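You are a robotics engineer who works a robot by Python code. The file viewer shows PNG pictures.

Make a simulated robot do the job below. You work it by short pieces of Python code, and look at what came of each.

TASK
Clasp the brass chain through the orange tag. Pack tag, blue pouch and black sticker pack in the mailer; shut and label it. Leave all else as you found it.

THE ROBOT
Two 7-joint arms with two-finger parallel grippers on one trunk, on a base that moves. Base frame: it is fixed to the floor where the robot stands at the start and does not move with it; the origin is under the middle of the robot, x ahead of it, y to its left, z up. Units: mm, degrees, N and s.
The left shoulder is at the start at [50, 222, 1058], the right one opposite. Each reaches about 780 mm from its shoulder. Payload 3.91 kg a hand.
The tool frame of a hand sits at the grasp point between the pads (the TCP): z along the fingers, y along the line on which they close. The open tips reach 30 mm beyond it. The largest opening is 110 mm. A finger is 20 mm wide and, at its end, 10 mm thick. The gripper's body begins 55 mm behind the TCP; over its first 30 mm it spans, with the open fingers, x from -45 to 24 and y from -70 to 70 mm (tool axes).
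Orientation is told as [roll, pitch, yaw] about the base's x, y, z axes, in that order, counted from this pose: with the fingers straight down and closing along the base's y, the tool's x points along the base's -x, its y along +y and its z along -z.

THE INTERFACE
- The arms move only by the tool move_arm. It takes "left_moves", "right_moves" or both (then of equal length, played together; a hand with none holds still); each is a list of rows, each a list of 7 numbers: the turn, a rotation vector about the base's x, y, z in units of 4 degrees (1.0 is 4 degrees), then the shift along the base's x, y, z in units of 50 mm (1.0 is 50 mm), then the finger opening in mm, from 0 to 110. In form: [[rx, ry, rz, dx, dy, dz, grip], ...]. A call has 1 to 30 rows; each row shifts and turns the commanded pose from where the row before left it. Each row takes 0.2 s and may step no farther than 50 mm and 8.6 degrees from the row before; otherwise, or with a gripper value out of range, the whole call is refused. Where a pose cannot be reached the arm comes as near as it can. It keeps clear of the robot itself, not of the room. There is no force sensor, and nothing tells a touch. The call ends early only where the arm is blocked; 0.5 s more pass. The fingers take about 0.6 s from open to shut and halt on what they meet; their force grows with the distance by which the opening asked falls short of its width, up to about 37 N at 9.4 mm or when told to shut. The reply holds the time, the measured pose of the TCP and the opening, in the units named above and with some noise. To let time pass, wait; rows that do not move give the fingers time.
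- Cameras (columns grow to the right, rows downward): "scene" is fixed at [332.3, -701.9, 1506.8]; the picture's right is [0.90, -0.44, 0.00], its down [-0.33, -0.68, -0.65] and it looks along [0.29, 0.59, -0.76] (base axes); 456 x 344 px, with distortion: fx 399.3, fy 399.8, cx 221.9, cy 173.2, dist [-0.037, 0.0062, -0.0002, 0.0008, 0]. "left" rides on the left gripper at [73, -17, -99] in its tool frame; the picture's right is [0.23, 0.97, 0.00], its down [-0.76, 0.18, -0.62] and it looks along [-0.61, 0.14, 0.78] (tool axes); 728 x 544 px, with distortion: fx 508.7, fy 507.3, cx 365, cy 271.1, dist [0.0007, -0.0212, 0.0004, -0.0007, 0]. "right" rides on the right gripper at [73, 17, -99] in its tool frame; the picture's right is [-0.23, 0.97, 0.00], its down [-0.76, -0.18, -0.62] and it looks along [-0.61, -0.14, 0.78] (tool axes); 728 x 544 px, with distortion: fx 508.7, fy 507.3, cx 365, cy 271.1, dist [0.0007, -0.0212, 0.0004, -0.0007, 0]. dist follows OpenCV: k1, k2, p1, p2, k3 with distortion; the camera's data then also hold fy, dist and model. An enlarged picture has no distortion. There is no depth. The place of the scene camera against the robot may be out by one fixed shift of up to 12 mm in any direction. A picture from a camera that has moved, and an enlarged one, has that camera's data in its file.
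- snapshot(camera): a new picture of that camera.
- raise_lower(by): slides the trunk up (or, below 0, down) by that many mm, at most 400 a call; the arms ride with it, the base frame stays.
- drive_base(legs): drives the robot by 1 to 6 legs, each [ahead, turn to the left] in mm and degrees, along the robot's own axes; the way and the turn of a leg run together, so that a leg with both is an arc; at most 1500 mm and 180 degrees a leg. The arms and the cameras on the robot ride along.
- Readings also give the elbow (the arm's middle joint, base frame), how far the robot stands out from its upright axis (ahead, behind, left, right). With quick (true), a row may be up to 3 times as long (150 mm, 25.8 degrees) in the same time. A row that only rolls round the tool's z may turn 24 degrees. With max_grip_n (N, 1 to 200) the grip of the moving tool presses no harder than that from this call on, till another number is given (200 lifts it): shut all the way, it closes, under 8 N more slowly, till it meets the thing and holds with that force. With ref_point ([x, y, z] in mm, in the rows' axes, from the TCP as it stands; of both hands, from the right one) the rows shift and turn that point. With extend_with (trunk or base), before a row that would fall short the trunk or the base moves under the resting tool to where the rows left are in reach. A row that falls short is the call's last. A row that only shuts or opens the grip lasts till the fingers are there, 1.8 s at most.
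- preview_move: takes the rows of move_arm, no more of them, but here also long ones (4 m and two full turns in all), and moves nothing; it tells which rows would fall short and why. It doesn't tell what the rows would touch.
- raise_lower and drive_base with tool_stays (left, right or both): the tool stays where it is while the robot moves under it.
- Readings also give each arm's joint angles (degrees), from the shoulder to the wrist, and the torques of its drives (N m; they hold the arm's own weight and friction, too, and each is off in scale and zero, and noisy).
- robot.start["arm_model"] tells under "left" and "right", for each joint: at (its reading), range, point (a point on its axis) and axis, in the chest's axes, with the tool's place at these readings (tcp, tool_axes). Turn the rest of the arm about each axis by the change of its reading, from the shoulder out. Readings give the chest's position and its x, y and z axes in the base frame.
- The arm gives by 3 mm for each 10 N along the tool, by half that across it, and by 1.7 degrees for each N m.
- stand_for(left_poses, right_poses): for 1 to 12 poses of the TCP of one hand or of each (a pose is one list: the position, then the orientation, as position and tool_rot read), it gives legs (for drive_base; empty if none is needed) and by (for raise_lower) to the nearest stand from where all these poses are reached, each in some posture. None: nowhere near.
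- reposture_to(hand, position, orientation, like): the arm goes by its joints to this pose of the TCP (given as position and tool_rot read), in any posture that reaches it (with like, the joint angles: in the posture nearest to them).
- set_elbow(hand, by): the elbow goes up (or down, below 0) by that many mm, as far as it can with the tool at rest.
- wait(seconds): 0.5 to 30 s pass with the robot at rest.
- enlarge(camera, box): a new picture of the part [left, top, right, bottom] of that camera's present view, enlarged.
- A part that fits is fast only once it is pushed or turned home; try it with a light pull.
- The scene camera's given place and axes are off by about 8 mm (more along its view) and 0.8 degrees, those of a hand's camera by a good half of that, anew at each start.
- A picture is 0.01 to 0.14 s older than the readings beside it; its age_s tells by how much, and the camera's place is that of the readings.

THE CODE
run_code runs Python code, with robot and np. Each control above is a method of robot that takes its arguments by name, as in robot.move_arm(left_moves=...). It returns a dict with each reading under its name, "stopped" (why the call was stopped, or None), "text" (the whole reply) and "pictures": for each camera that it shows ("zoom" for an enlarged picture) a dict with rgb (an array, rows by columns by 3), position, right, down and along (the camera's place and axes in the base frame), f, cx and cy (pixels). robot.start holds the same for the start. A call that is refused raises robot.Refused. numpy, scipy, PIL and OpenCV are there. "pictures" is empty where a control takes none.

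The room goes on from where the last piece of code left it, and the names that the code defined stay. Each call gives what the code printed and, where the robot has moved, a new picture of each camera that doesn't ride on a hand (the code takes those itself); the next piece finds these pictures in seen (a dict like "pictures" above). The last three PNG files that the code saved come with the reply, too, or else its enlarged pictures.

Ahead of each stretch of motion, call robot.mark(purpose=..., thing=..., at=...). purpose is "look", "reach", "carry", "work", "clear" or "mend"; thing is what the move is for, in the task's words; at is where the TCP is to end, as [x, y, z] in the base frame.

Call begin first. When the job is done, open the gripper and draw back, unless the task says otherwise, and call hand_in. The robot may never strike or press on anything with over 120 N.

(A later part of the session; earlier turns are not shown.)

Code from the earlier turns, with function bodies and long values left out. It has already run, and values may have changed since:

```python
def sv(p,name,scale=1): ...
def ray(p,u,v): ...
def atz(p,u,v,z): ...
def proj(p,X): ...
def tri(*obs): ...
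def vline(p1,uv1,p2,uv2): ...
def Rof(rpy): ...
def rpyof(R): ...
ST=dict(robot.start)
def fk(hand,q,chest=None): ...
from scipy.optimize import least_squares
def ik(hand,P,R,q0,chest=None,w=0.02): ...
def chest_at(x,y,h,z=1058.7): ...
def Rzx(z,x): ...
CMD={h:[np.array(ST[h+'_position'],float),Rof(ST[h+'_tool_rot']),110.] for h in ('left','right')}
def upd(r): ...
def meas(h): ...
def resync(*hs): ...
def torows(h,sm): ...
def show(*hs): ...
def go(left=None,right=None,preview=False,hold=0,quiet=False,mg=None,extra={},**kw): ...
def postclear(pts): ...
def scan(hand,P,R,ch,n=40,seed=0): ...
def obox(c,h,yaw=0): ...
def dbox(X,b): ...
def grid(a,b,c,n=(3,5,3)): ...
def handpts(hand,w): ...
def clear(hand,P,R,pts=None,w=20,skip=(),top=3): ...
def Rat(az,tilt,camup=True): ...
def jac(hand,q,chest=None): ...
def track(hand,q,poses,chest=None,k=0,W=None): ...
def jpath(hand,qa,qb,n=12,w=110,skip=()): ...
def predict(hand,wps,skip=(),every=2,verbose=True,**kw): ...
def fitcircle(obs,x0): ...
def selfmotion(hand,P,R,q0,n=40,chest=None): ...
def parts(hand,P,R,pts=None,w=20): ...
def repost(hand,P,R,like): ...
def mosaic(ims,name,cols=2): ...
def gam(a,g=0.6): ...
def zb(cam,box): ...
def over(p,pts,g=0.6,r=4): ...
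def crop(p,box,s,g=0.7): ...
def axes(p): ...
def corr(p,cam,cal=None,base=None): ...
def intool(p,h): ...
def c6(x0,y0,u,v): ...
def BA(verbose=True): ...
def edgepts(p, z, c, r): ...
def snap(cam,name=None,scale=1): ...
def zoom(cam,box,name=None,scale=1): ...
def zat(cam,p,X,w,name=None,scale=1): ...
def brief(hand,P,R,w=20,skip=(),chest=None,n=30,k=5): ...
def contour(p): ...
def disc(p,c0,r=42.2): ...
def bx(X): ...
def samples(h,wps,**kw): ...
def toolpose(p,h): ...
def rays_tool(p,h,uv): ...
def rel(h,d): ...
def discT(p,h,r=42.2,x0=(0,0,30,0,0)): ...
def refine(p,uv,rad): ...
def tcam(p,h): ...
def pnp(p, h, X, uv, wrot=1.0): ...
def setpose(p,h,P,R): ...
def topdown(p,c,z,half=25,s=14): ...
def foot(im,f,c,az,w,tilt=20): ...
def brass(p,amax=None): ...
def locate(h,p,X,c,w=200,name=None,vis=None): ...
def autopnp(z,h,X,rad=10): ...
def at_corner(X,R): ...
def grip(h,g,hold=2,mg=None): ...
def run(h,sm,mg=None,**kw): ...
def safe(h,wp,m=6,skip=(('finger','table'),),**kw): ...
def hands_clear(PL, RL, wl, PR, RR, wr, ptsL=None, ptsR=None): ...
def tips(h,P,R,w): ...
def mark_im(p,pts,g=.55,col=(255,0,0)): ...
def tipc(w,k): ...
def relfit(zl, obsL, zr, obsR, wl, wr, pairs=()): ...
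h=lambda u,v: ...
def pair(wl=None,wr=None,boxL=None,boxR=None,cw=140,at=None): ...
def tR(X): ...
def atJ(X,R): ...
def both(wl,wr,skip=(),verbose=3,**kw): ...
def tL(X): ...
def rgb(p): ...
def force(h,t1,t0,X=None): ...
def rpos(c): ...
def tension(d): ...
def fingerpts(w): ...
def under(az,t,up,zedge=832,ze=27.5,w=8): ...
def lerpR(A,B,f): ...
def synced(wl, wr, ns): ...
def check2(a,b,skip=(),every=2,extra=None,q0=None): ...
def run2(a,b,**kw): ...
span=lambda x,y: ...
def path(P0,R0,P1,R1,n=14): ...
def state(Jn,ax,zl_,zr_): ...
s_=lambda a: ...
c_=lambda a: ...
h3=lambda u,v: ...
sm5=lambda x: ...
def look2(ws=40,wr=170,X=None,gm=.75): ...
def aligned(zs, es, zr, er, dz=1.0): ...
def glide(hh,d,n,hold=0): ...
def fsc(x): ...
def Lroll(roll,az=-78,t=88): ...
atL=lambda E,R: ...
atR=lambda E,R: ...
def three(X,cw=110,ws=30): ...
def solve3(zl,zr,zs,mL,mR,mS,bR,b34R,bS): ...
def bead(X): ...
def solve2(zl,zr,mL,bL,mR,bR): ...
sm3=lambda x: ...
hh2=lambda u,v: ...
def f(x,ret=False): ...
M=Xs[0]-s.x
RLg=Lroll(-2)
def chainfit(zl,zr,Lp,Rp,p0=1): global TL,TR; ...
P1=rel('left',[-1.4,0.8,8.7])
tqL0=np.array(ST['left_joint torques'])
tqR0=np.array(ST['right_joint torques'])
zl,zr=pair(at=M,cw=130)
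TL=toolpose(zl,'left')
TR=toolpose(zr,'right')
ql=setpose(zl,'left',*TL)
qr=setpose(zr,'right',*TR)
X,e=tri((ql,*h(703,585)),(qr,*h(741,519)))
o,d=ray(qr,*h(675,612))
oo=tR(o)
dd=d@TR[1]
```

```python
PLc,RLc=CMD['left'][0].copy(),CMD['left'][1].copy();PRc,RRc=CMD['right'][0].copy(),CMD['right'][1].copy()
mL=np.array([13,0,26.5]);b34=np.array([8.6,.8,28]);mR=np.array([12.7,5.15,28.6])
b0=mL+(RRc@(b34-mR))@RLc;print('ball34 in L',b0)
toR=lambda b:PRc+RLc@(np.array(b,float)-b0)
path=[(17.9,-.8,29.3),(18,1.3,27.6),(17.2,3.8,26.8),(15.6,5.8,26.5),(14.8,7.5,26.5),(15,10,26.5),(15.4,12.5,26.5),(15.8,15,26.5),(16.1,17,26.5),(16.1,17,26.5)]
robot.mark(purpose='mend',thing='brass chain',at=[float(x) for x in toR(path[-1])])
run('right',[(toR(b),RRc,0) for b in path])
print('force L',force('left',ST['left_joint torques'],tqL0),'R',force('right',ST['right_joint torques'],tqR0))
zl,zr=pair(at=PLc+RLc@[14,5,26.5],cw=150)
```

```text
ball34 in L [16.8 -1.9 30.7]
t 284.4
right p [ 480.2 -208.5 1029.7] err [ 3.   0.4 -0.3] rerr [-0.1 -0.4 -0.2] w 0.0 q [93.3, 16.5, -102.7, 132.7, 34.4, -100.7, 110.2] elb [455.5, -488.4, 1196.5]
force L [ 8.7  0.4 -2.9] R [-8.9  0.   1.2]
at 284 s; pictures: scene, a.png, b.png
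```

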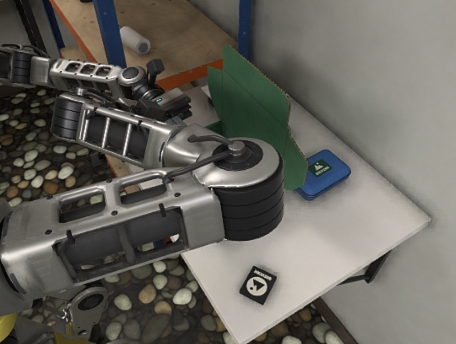

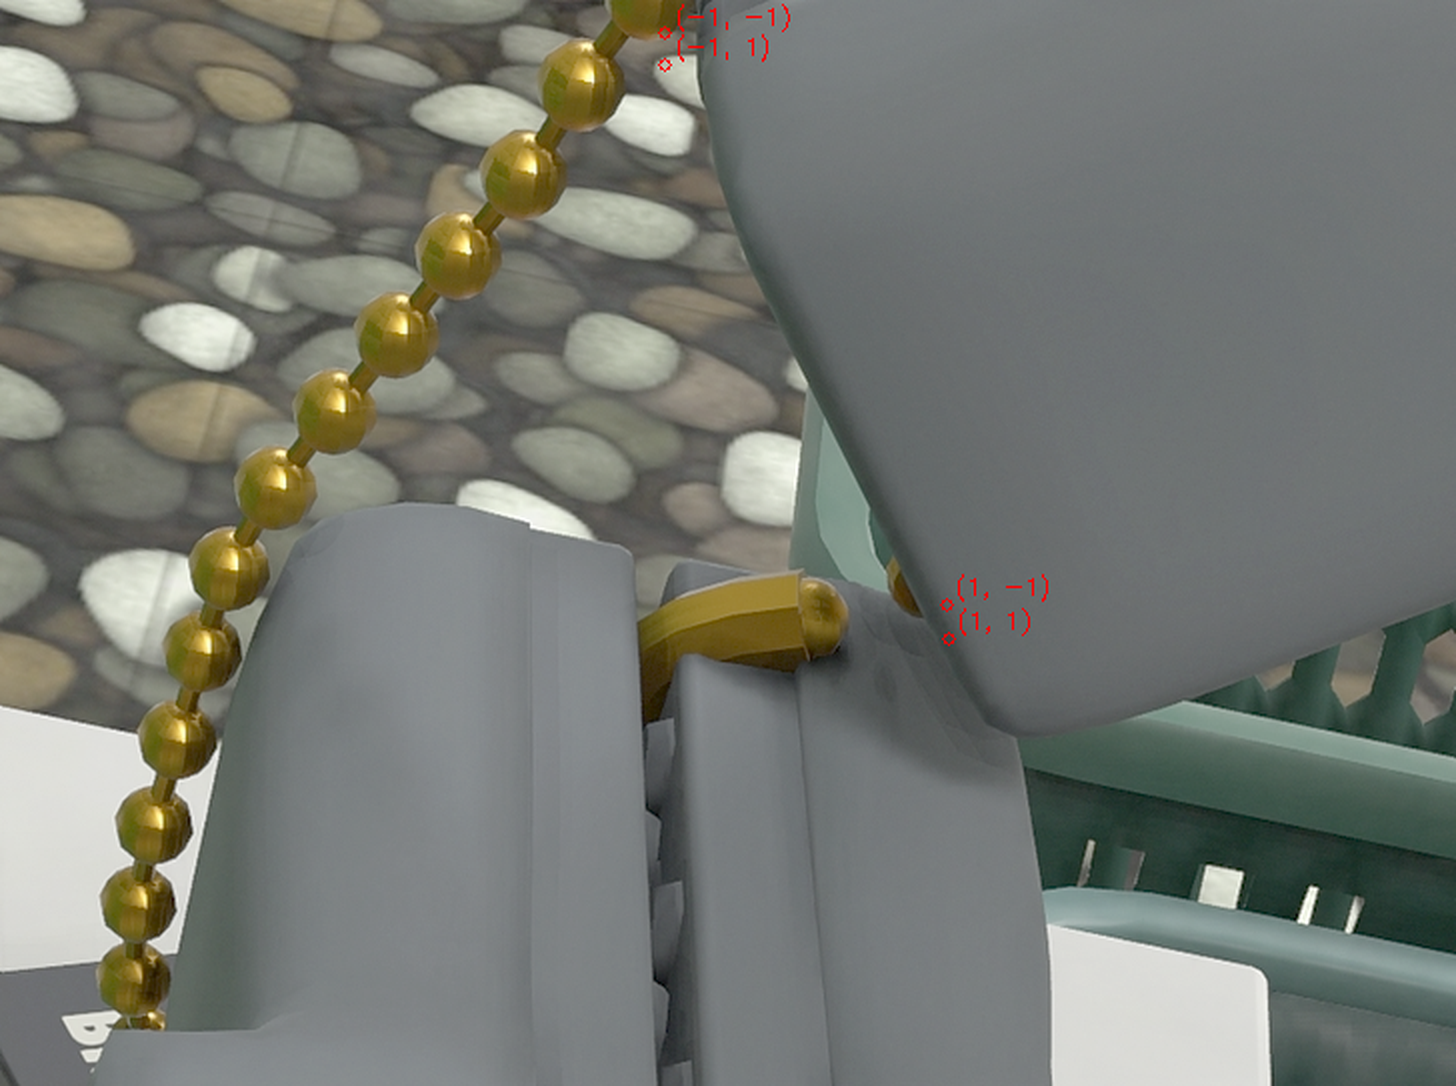

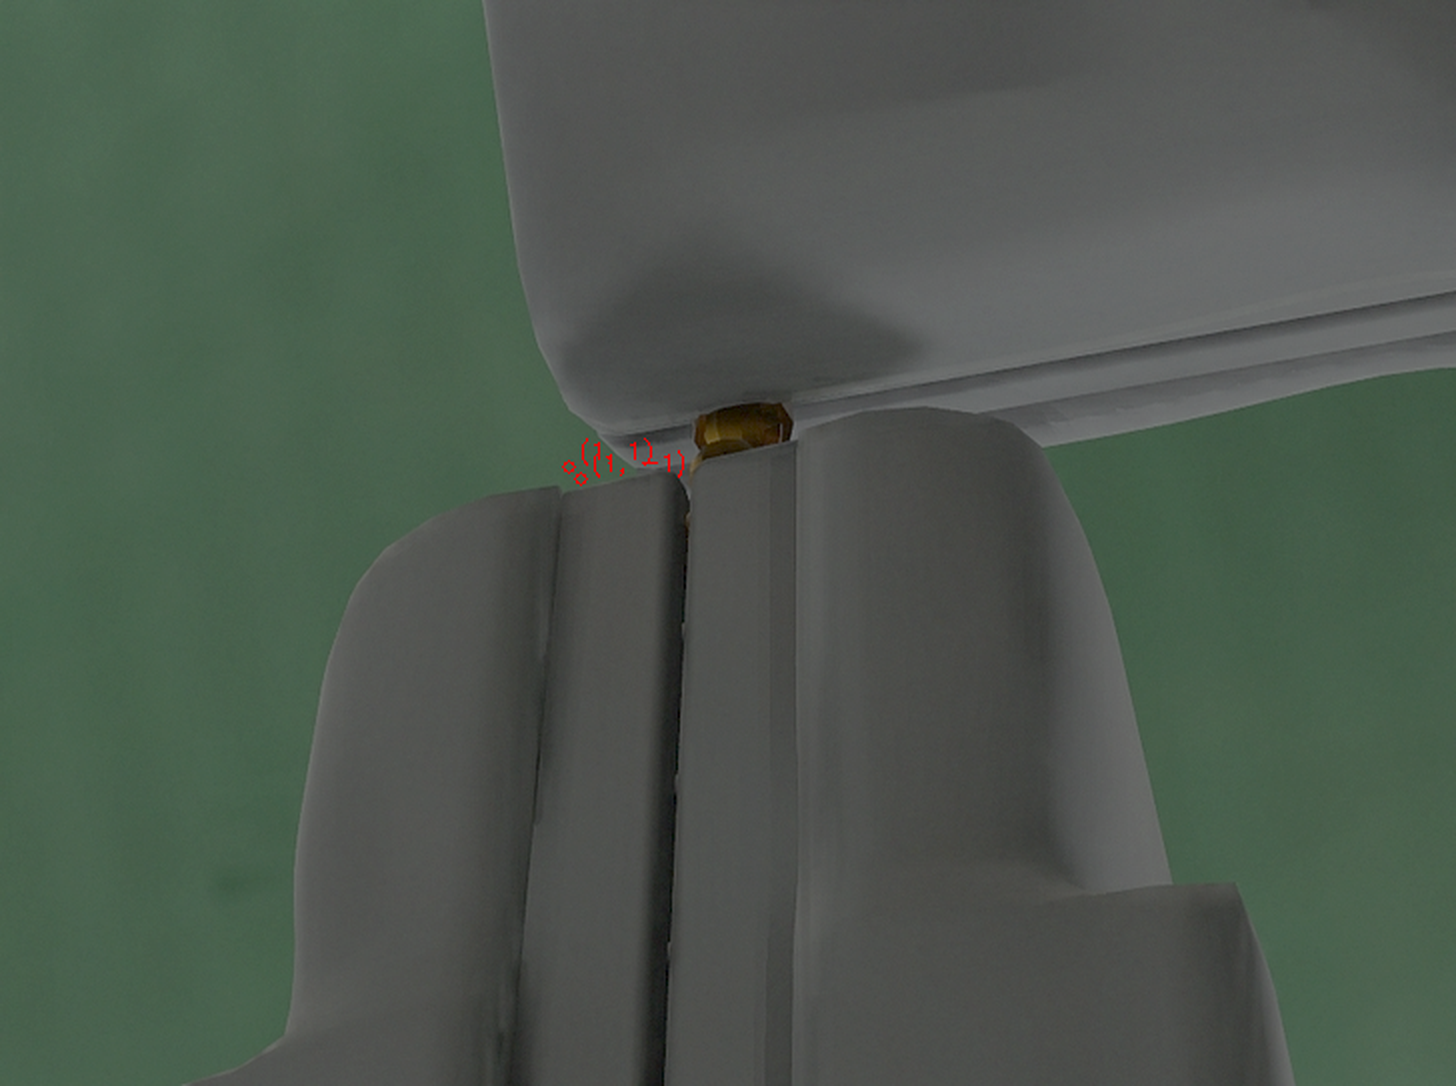

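```python
TL=toolpose(zl,'left');TR=toolpose(zr,'right');ql=setpose(zl,'left',*TL);qr=setpose(zr,'right',*TR)
Xm,e=tri((ql,*h(806,618)),(qr,*h(742,432)));print('mouth',tL(Xm),tR(Xm),e)
Xb,e=tri((ql,*h(926,579)),(qr,*h(730,478)));print('b35',tL(Xb),tR(Xb),e,np.linalg.norm(Xb-Xm))
for k in ((1,1),(1,-1)): print('corner',tL(TR[0]+TR[1]@tipc(0,k)))
for nm,uv in (('mouth',(806,618)),('b35',(926,579))):
    o,d=ray(ql,*h(*uv));oo=tL(o);dd=d@TL[1]
    print(nm,[np.round(oo+dd*(z-oo[2])/dd[2],1) for z in (26,26.5,27)])
```

```text
mouth [10.9  3.9 24.5] [ 8.   1.  33.7] [0.6 0.6]
b35 [12.8  6.9 24.5] [ 8.3  0.8 30.2] [0.6 0.6] 3.5752393937257008
corner [11.8  7.9 24.5]
corner [11.9  8.  26.3]
mouth [array([10.7,  4.1, 26. ]), array([10.4,  4.2, 26.5]), array([10.2,  4.3, 27. ])]
b35 [array([12.7,  7.1, 26. ]), array([12.4,  7.2, 26.5]), array([12.2,  7.3, 27. ])]
at 284 s; pictures: none, as the robot has not moved
```

```python
dm=(RRc@(np.array([8.6,.8,28])-np.array([8,1,33.7])))@RLc;print(dm)
path=[(12.5,9,26.5),(11.6,5,26.5),(12.2,3,26.5),(13.1,1,26.5),(13,-1,26.5),(12.3,-2.7,26.5),(11.6,-3.5,26.5),(11.6,-3.5,26.5)]
robot.mark(purpose='mend',thing='brass chain',at=[float(x) for x in toR(np.array(path[-1])+dm)])
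run('right',[(toR(np.array(b)+dm),RRc,0) for b in path])
print('force L',force('left',ST['left_joint torques'],tqL0),'R',force('right',ST['right_joint torques'],tqR0))
zl,zr=pair(at=PLc+RLc@[13,0,26.5],cw=150)
```

```text
[ 3.1  4.8 -0.1]
t 286.1
right p [ 492.6 -206.9 1030.1] err [ 0.1 -1.4  1. ] rerr [-0.2 -0.   0. ] w 0.0 q [93.3, 17.2, -102.4, 130.3, 34.4, -98.0, 108.0] elb [455.6, -488.1, 1198.7]
force L [ 0.8 -2.8 -0.3] R [-0.  -0.4  0.5]
at 287 s; pictures: scene, a.png, b.png
```

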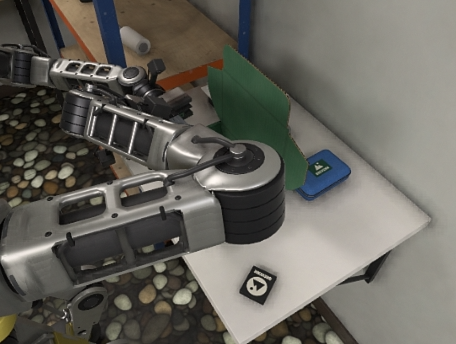

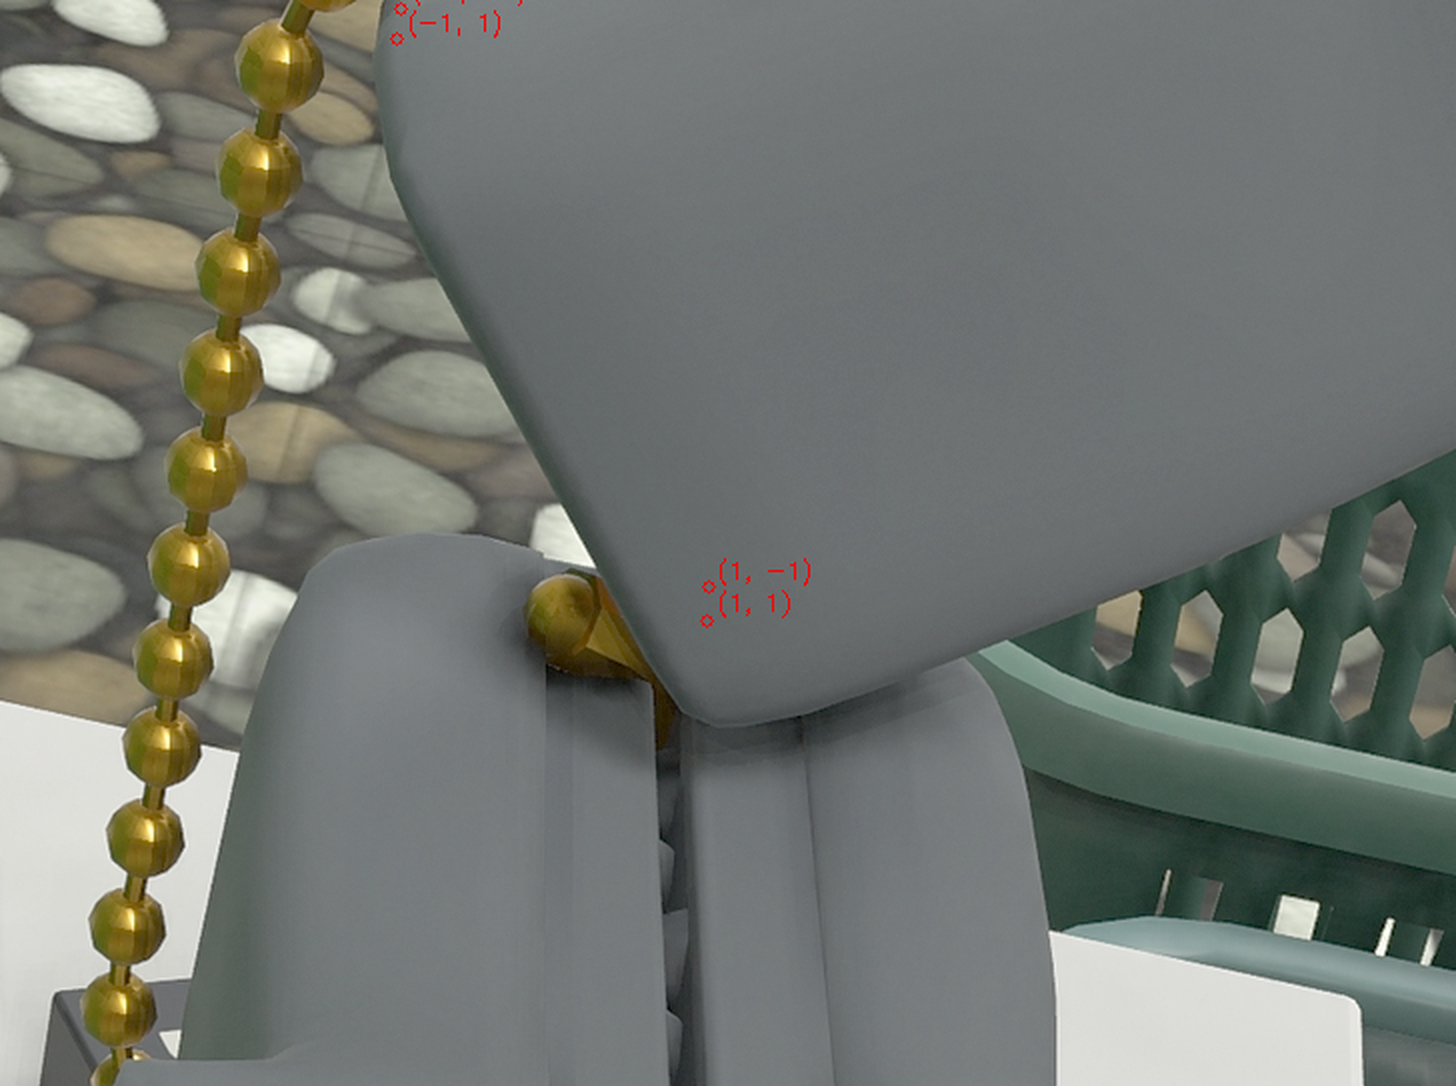

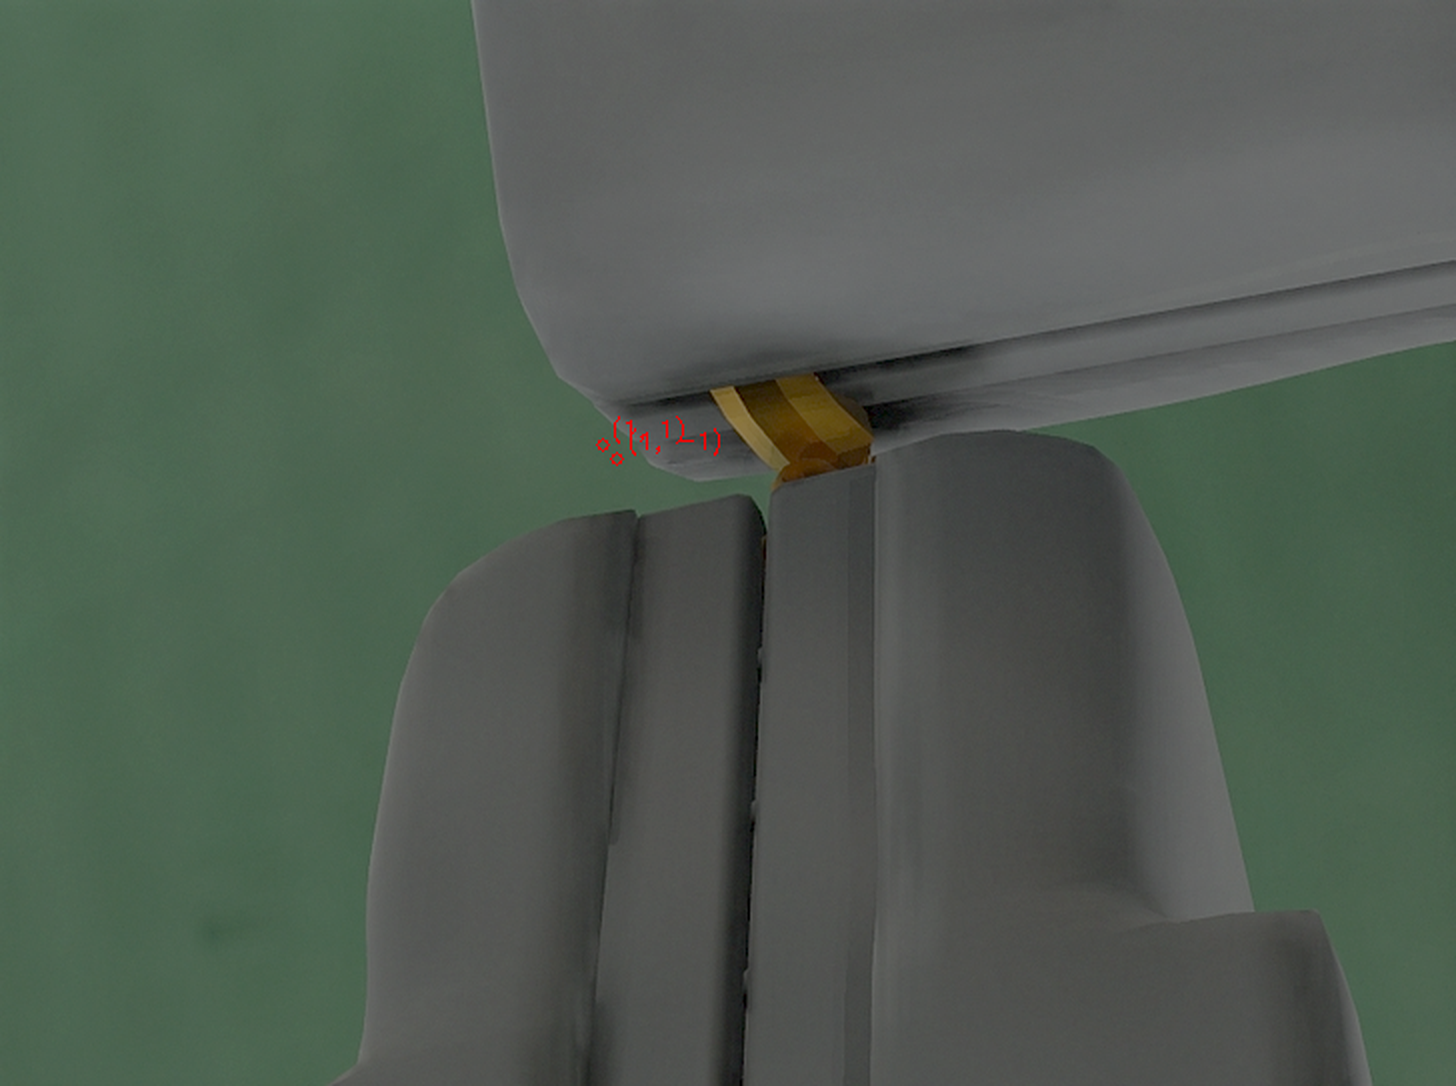

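```python
path=[(12.3,-2,26.5),(13.3,-.5,26.5),(14,.8,26.5),(14,.8,26.5)]
run('right',[(toR(np.array(b)+dm),RRc,0) for b in path])
print('force L',force('left',ST['left_joint torques'],tqL0),'R',force('right',ST['right_joint torques'],tqR0))
zl,zr=pair(at=PLc+RLc@[13,0,26.5],cw=150)
```

```text
t 290.1
right p [ 487.8 -206.8 1031.7] err [-0.4 -0.3  0.3] rerr [-0.2 -0.1 -0. ] w 0.0 q [93.3, 17.0, -102.0, 131.2, 34.8, -99.0, 108.4] elb [455.6, -488.1, 1198.7]
force L [ 0.9 -0.9  0.1] R [-0.6  1.3 -0.3]
at 291 s; pictures: scene, a.png, b.png
```

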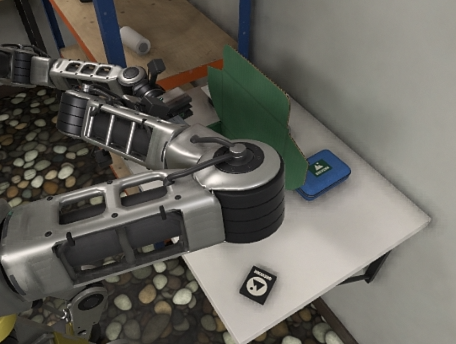

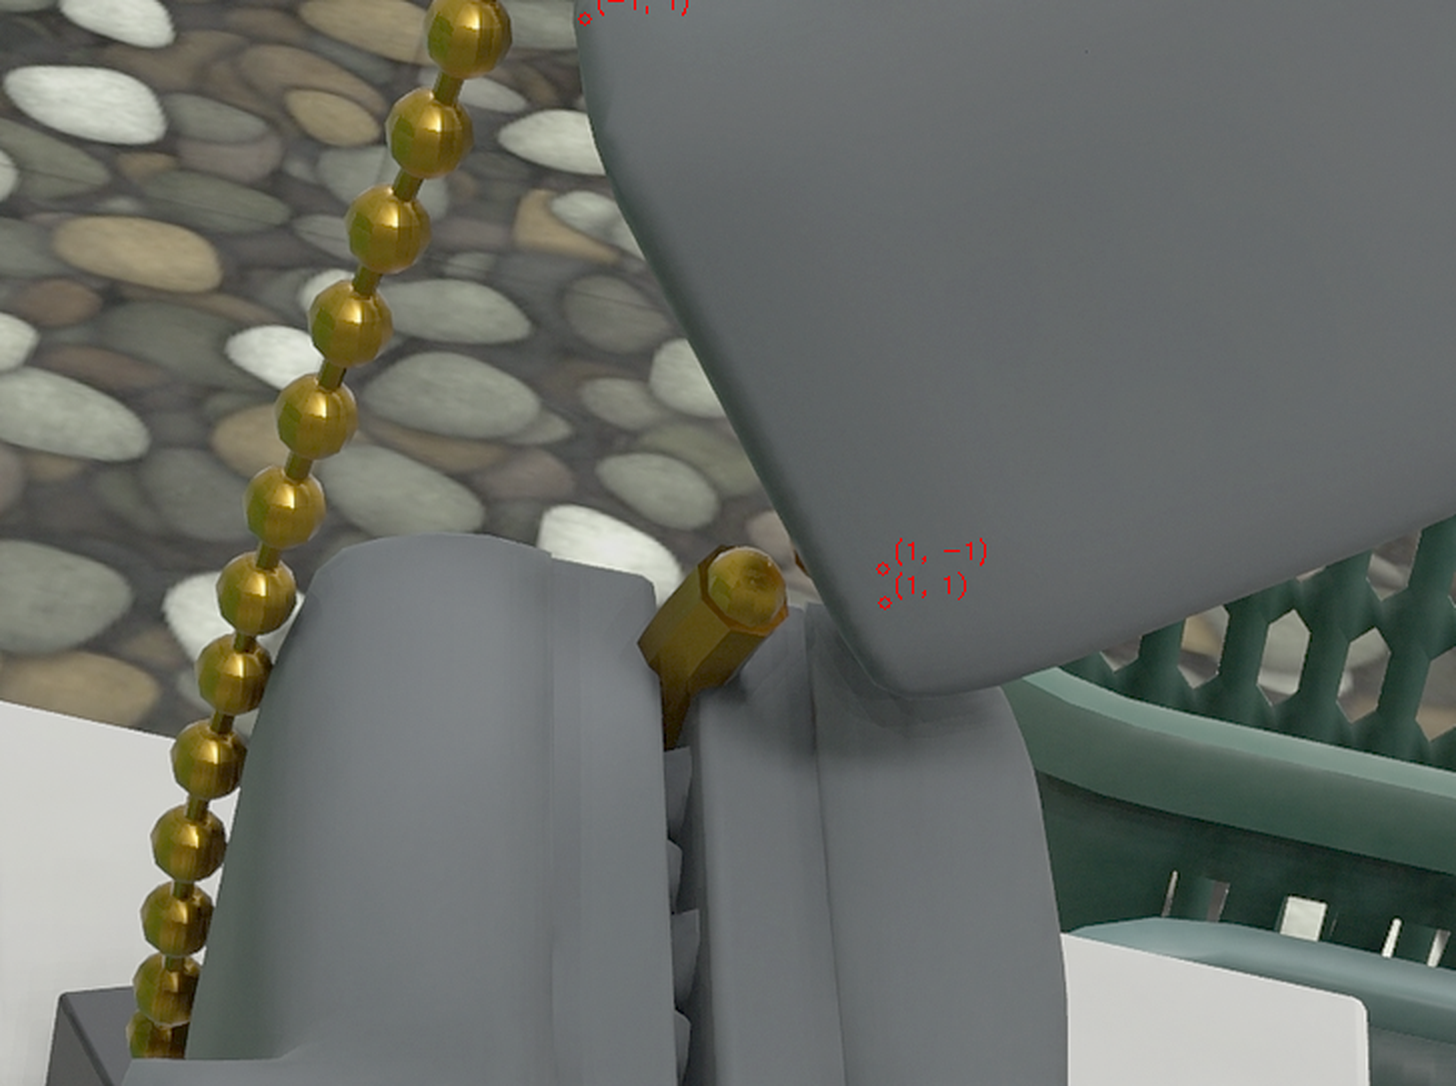

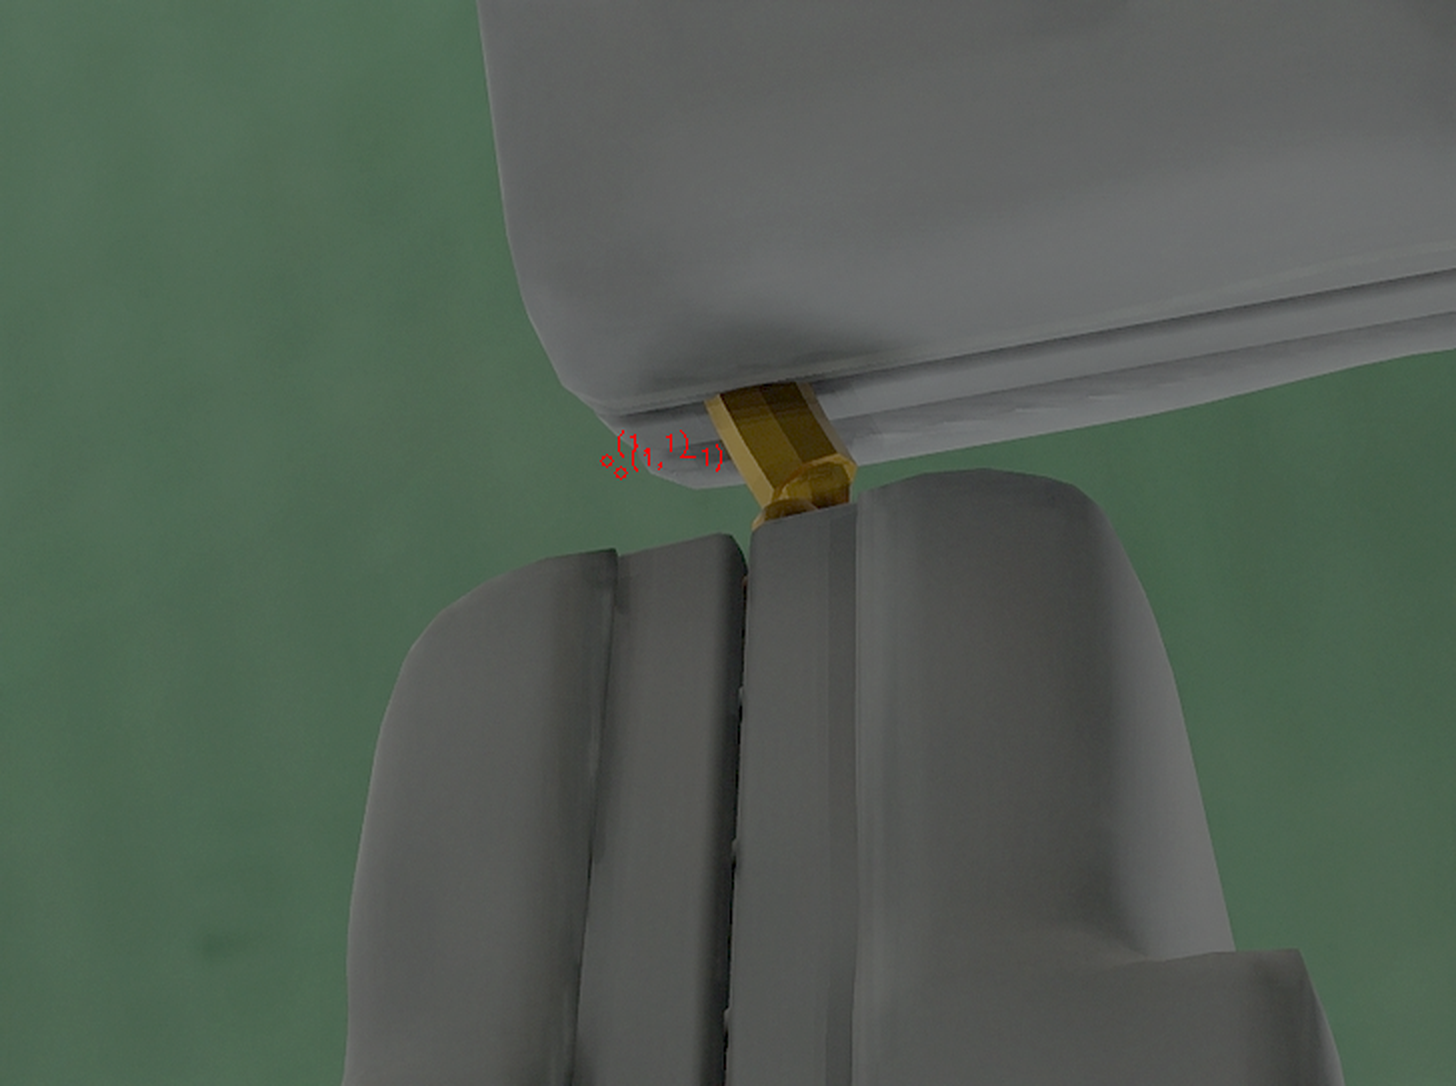

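```python
TL=toolpose(zl,'left');TR=toolpose(zr,'right');ql=setpose(zl,'left',*TL);qr=setpose(zr,'right',*TR)
Xm,e=tri((ql,*h(746,586)),(qr,*h(813,495)));print('mouth',tL(Xm),tR(Xm),e)
for k in ((1,1),(1,-1)): print('corner',tL(TR[0]+TR[1]@tipc(0,k)))
o,d=ray(ql,*h(746,586));oo=tL(o);dd=d@TL[1]
print([np.round(oo+dd*(z-oo[2])/dd[2],1) for z in (24.5,25,25.5,26,26.5)])
o,d=ray(qr,*h(813,495));oo=tR(o);dd=d@TR[1]
print([np.round(oo+dd*(z-oo[2])/dd[2],1) for z in (32.5,33,33.5)])
# left tip corner in the right picture, for the relative shift
print(proj(qr,TL[0]+TL[1]@tipc(0,(1,-1)))*2+.5)
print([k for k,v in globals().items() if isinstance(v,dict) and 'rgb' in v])
```

```text
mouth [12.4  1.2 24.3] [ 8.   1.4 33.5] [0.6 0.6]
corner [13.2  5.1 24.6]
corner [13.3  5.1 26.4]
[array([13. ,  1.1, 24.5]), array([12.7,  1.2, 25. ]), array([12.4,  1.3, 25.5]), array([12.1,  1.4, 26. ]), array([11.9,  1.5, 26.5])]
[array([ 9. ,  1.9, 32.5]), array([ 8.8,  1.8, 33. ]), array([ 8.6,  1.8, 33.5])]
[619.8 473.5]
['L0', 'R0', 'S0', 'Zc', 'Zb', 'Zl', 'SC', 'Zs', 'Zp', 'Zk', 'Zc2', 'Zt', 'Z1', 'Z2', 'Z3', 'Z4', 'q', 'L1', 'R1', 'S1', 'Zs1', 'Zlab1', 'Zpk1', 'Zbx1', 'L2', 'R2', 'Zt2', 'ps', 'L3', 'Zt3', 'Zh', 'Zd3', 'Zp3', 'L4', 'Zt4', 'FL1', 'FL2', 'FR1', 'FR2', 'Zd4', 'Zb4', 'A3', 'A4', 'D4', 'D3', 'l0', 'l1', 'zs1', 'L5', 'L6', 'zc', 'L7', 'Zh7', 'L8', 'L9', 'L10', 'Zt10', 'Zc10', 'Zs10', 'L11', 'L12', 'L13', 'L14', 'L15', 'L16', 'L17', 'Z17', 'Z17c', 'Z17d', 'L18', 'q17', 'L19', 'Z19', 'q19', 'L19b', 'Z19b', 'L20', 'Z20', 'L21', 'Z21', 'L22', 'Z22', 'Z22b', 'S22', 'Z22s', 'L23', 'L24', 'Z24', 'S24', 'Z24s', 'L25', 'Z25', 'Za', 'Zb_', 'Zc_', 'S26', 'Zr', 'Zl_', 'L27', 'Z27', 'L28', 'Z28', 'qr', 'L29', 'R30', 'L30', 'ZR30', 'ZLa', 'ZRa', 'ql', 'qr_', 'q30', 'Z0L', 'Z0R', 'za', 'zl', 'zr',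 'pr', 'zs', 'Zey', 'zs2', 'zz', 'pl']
at 291 s; pictures: none, as the robot has not moved
```

```python
P0=CMD['left'][0].copy();P1=rel('left',[2.1,1.2,-0.7])
robot.mark(purpose='mend',thing='brass chain',at=[float(x) for x in P1])
run('left',[(P0,RLg,6.5),((P0+P1)/2,RLg,6.5),(P1,RLg,6.5),(P1,RLg,6.5),(P1,RLg,0),(P1,RLg,0),(P1,RLg,0)])
print('force L',force('left',ST['left_joint torques'],tqL0),'R',force('right',ST['right_joint torques'],tqR0))
zl,zr=pair(at=PLc+RLc@[13,0,26.5],cw=150)
```

```text
t 292.7
left p [ 504.3 -178.1  995.8] err [0.7 1.  0.6] rerr [-0.1  0.   0.1] w 0.0 q [32.0, 41.6, -51.3, 105.8, 131.2, -34.7, 97.6] elb [245.8, 197.4, 994.6]
force L [-0.4  1.   0.4] R [-0.2  0.  -0. ]
at 293 s; pictures: scene, a.png, b.png
```

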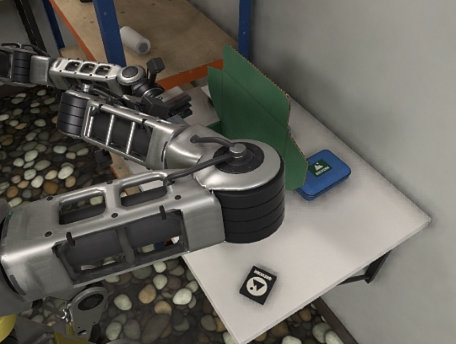

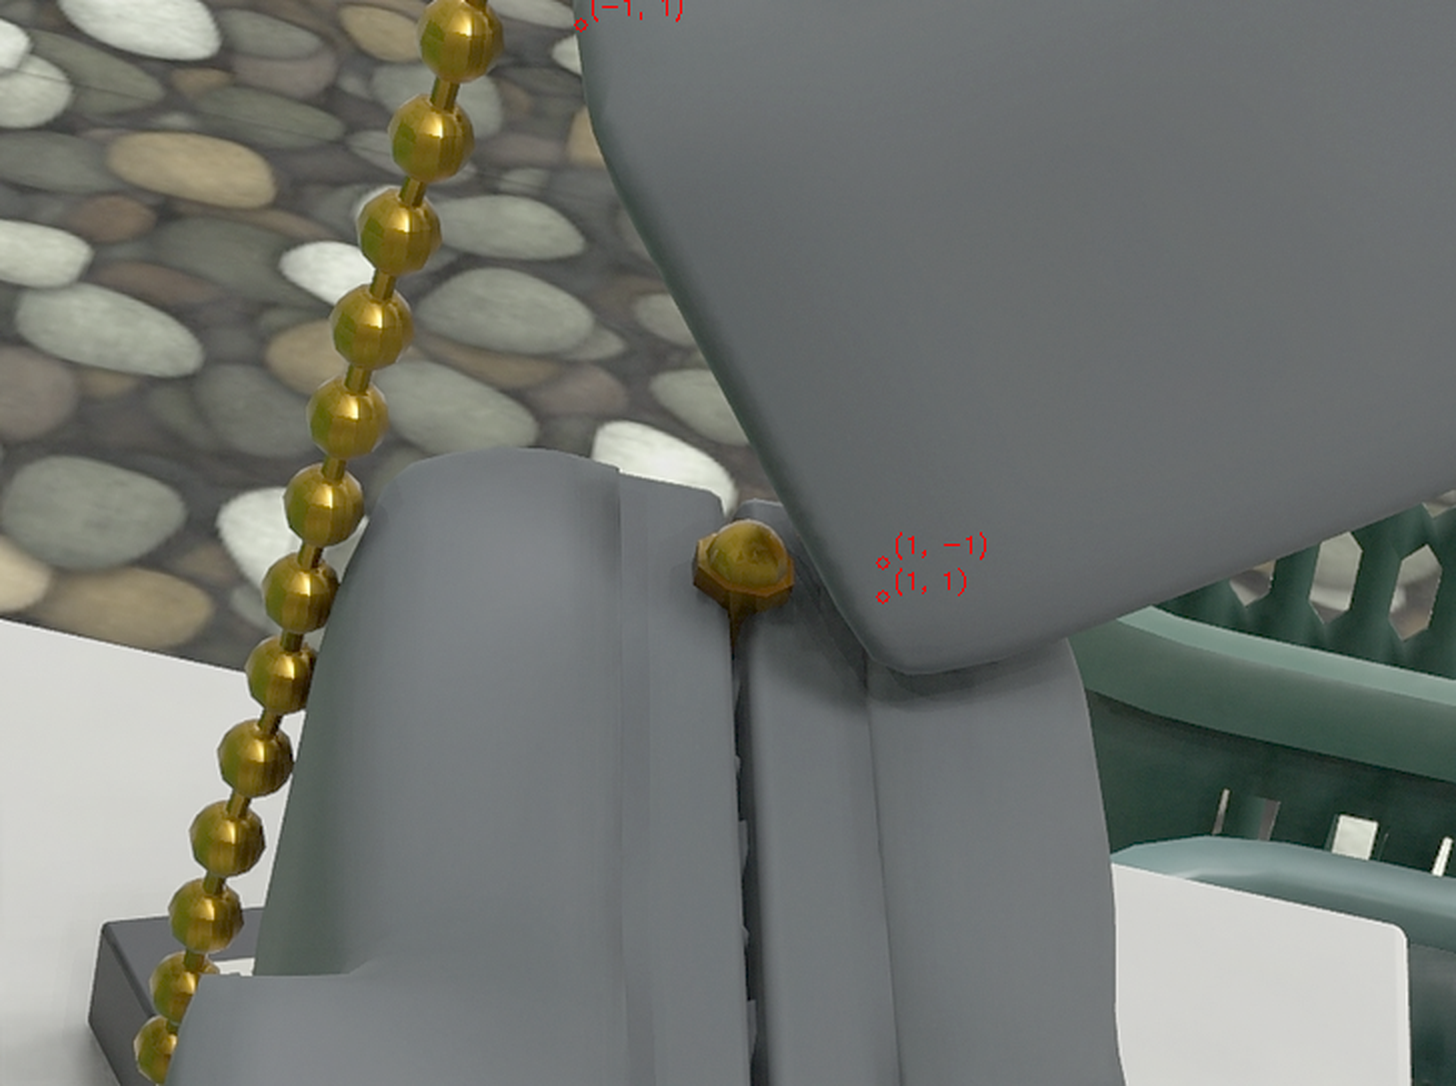

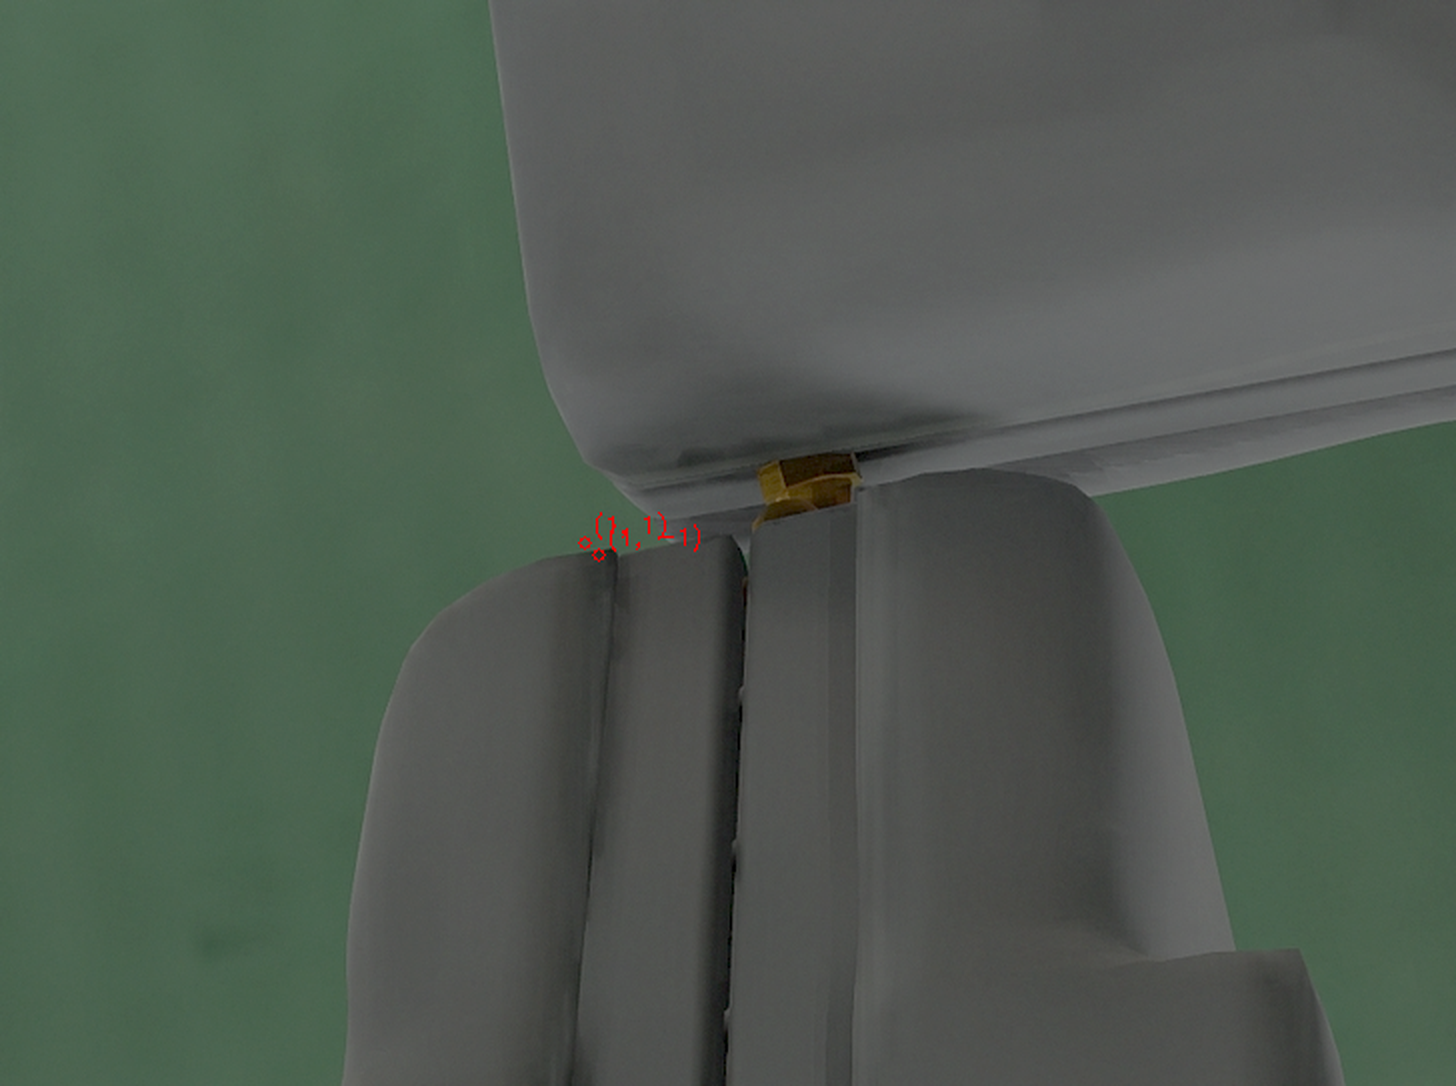

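```python
tqL0=np.array(ST['left_joint torques']);tqR0=np.array(ST['right_joint torques'])
dpull=RLg@np.array([np.sin(np.radians(14)),np.cos(np.radians(14)),0])
PRp=CMD['right'][0].copy()
robot.mark(purpose='mend',thing='brass chain',at=[float(x) for x in PRp+dpull*14])
glide('right',dpull*14,5,hold=1)
print('force L',force('left',ST['left_joint torques'],tqL0),'R',force('right',ST['right_joint torques'],tqR0))
zl,zr=pair(at=CMD['left'][0]+RLg@[13,3,26.5],cw=170)
```

```text
t 294.3
right p [ 477.7 -211.1 1034.5] err [ 2.9 -1.7  0.2] rerr [-0.2 -0.4 -0.3] w 0.0 q [93.0, 16.6, -101.8, 133.0, 34.7, -101.4, 109.6] elb [454.2, -484.3, 1196.6]
force L [11.4  1.2 -5.3] R [-11.1  -3.8   5.5]
at 294 s; pictures: scene, a.png, b.png
```

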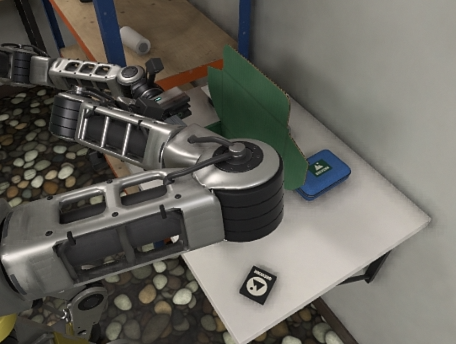

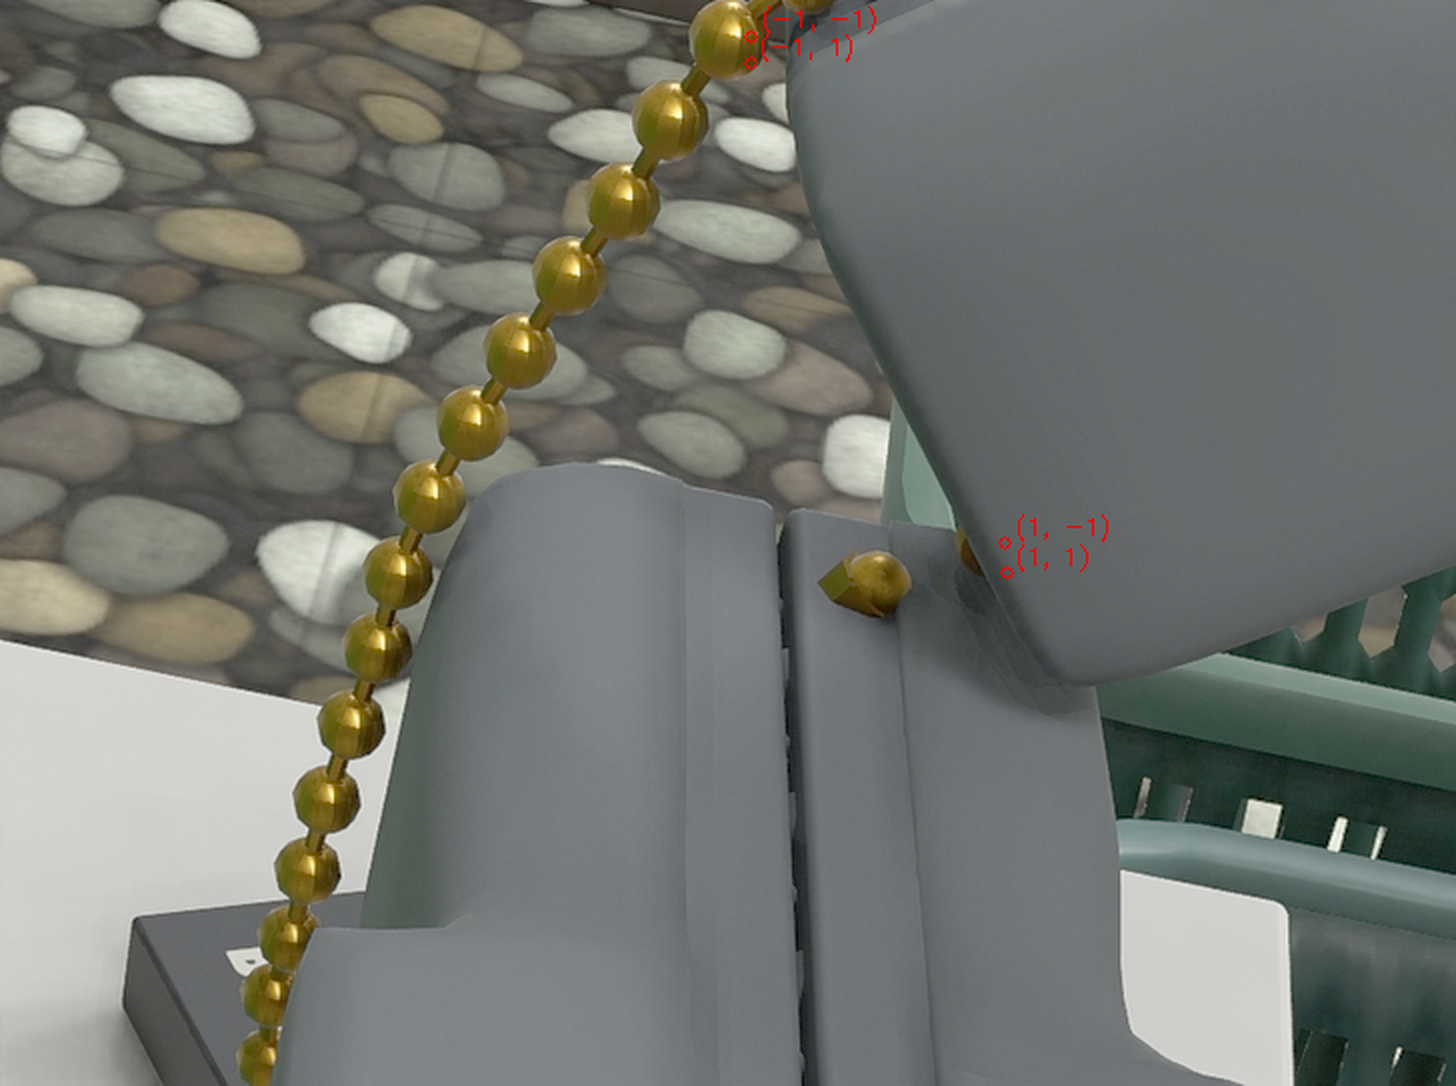

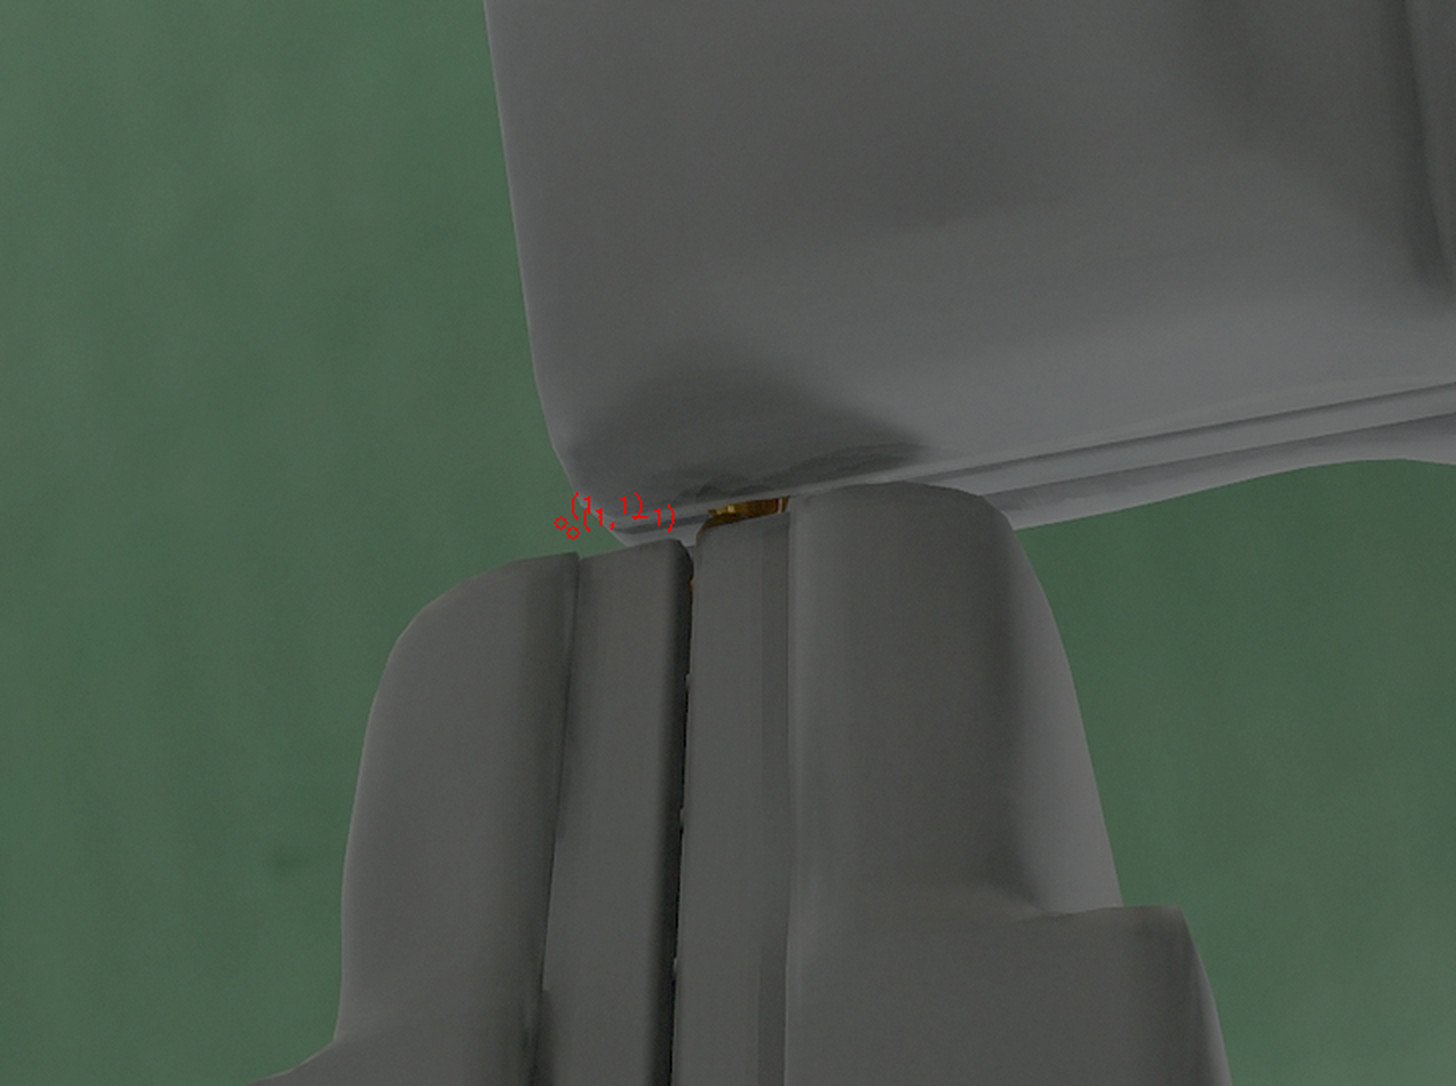

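```python
tgt=PRp+RLg@np.array([0.3,-8,0])
P0=CMD['right'][0].copy()
robot.mark(purpose='mend',thing='brass chain',at=[float(x) for x in tgt])
run('right',[(p,RRc,0) for p in (PRp+dpull*11,PRp+dpull*5,PRp+RLg@[.3,0,0],PRp+RLg@[.3,-4,0],PRp+RLg@[.3,-7,0],tgt,tgt)])
print('force L',force('left',ST['left_joint torques'],tqL0),'R',force('right',ST['right_joint torques'],tqR0))
zl,zr=pair(at=CMD['left'][0]+RLg@[13,0,26.5],cw=170)
```

```text
t 295.9
right p [ 493.9 -205.4 1032.2] err [-2.1 -0.6  0.3] rerr [-0.4  0.3  0.3] w 0.0 q [93.8, 17.4, -101.7, 130.1, 35.7, -97.7, 107.3] elb [453.9, -488.8, 1199.6]
force L [-5.8 -2.5 -0.8] R [6.2 1.1 2. ]
at 296 s; pictures: scene, a.png, b.png
```

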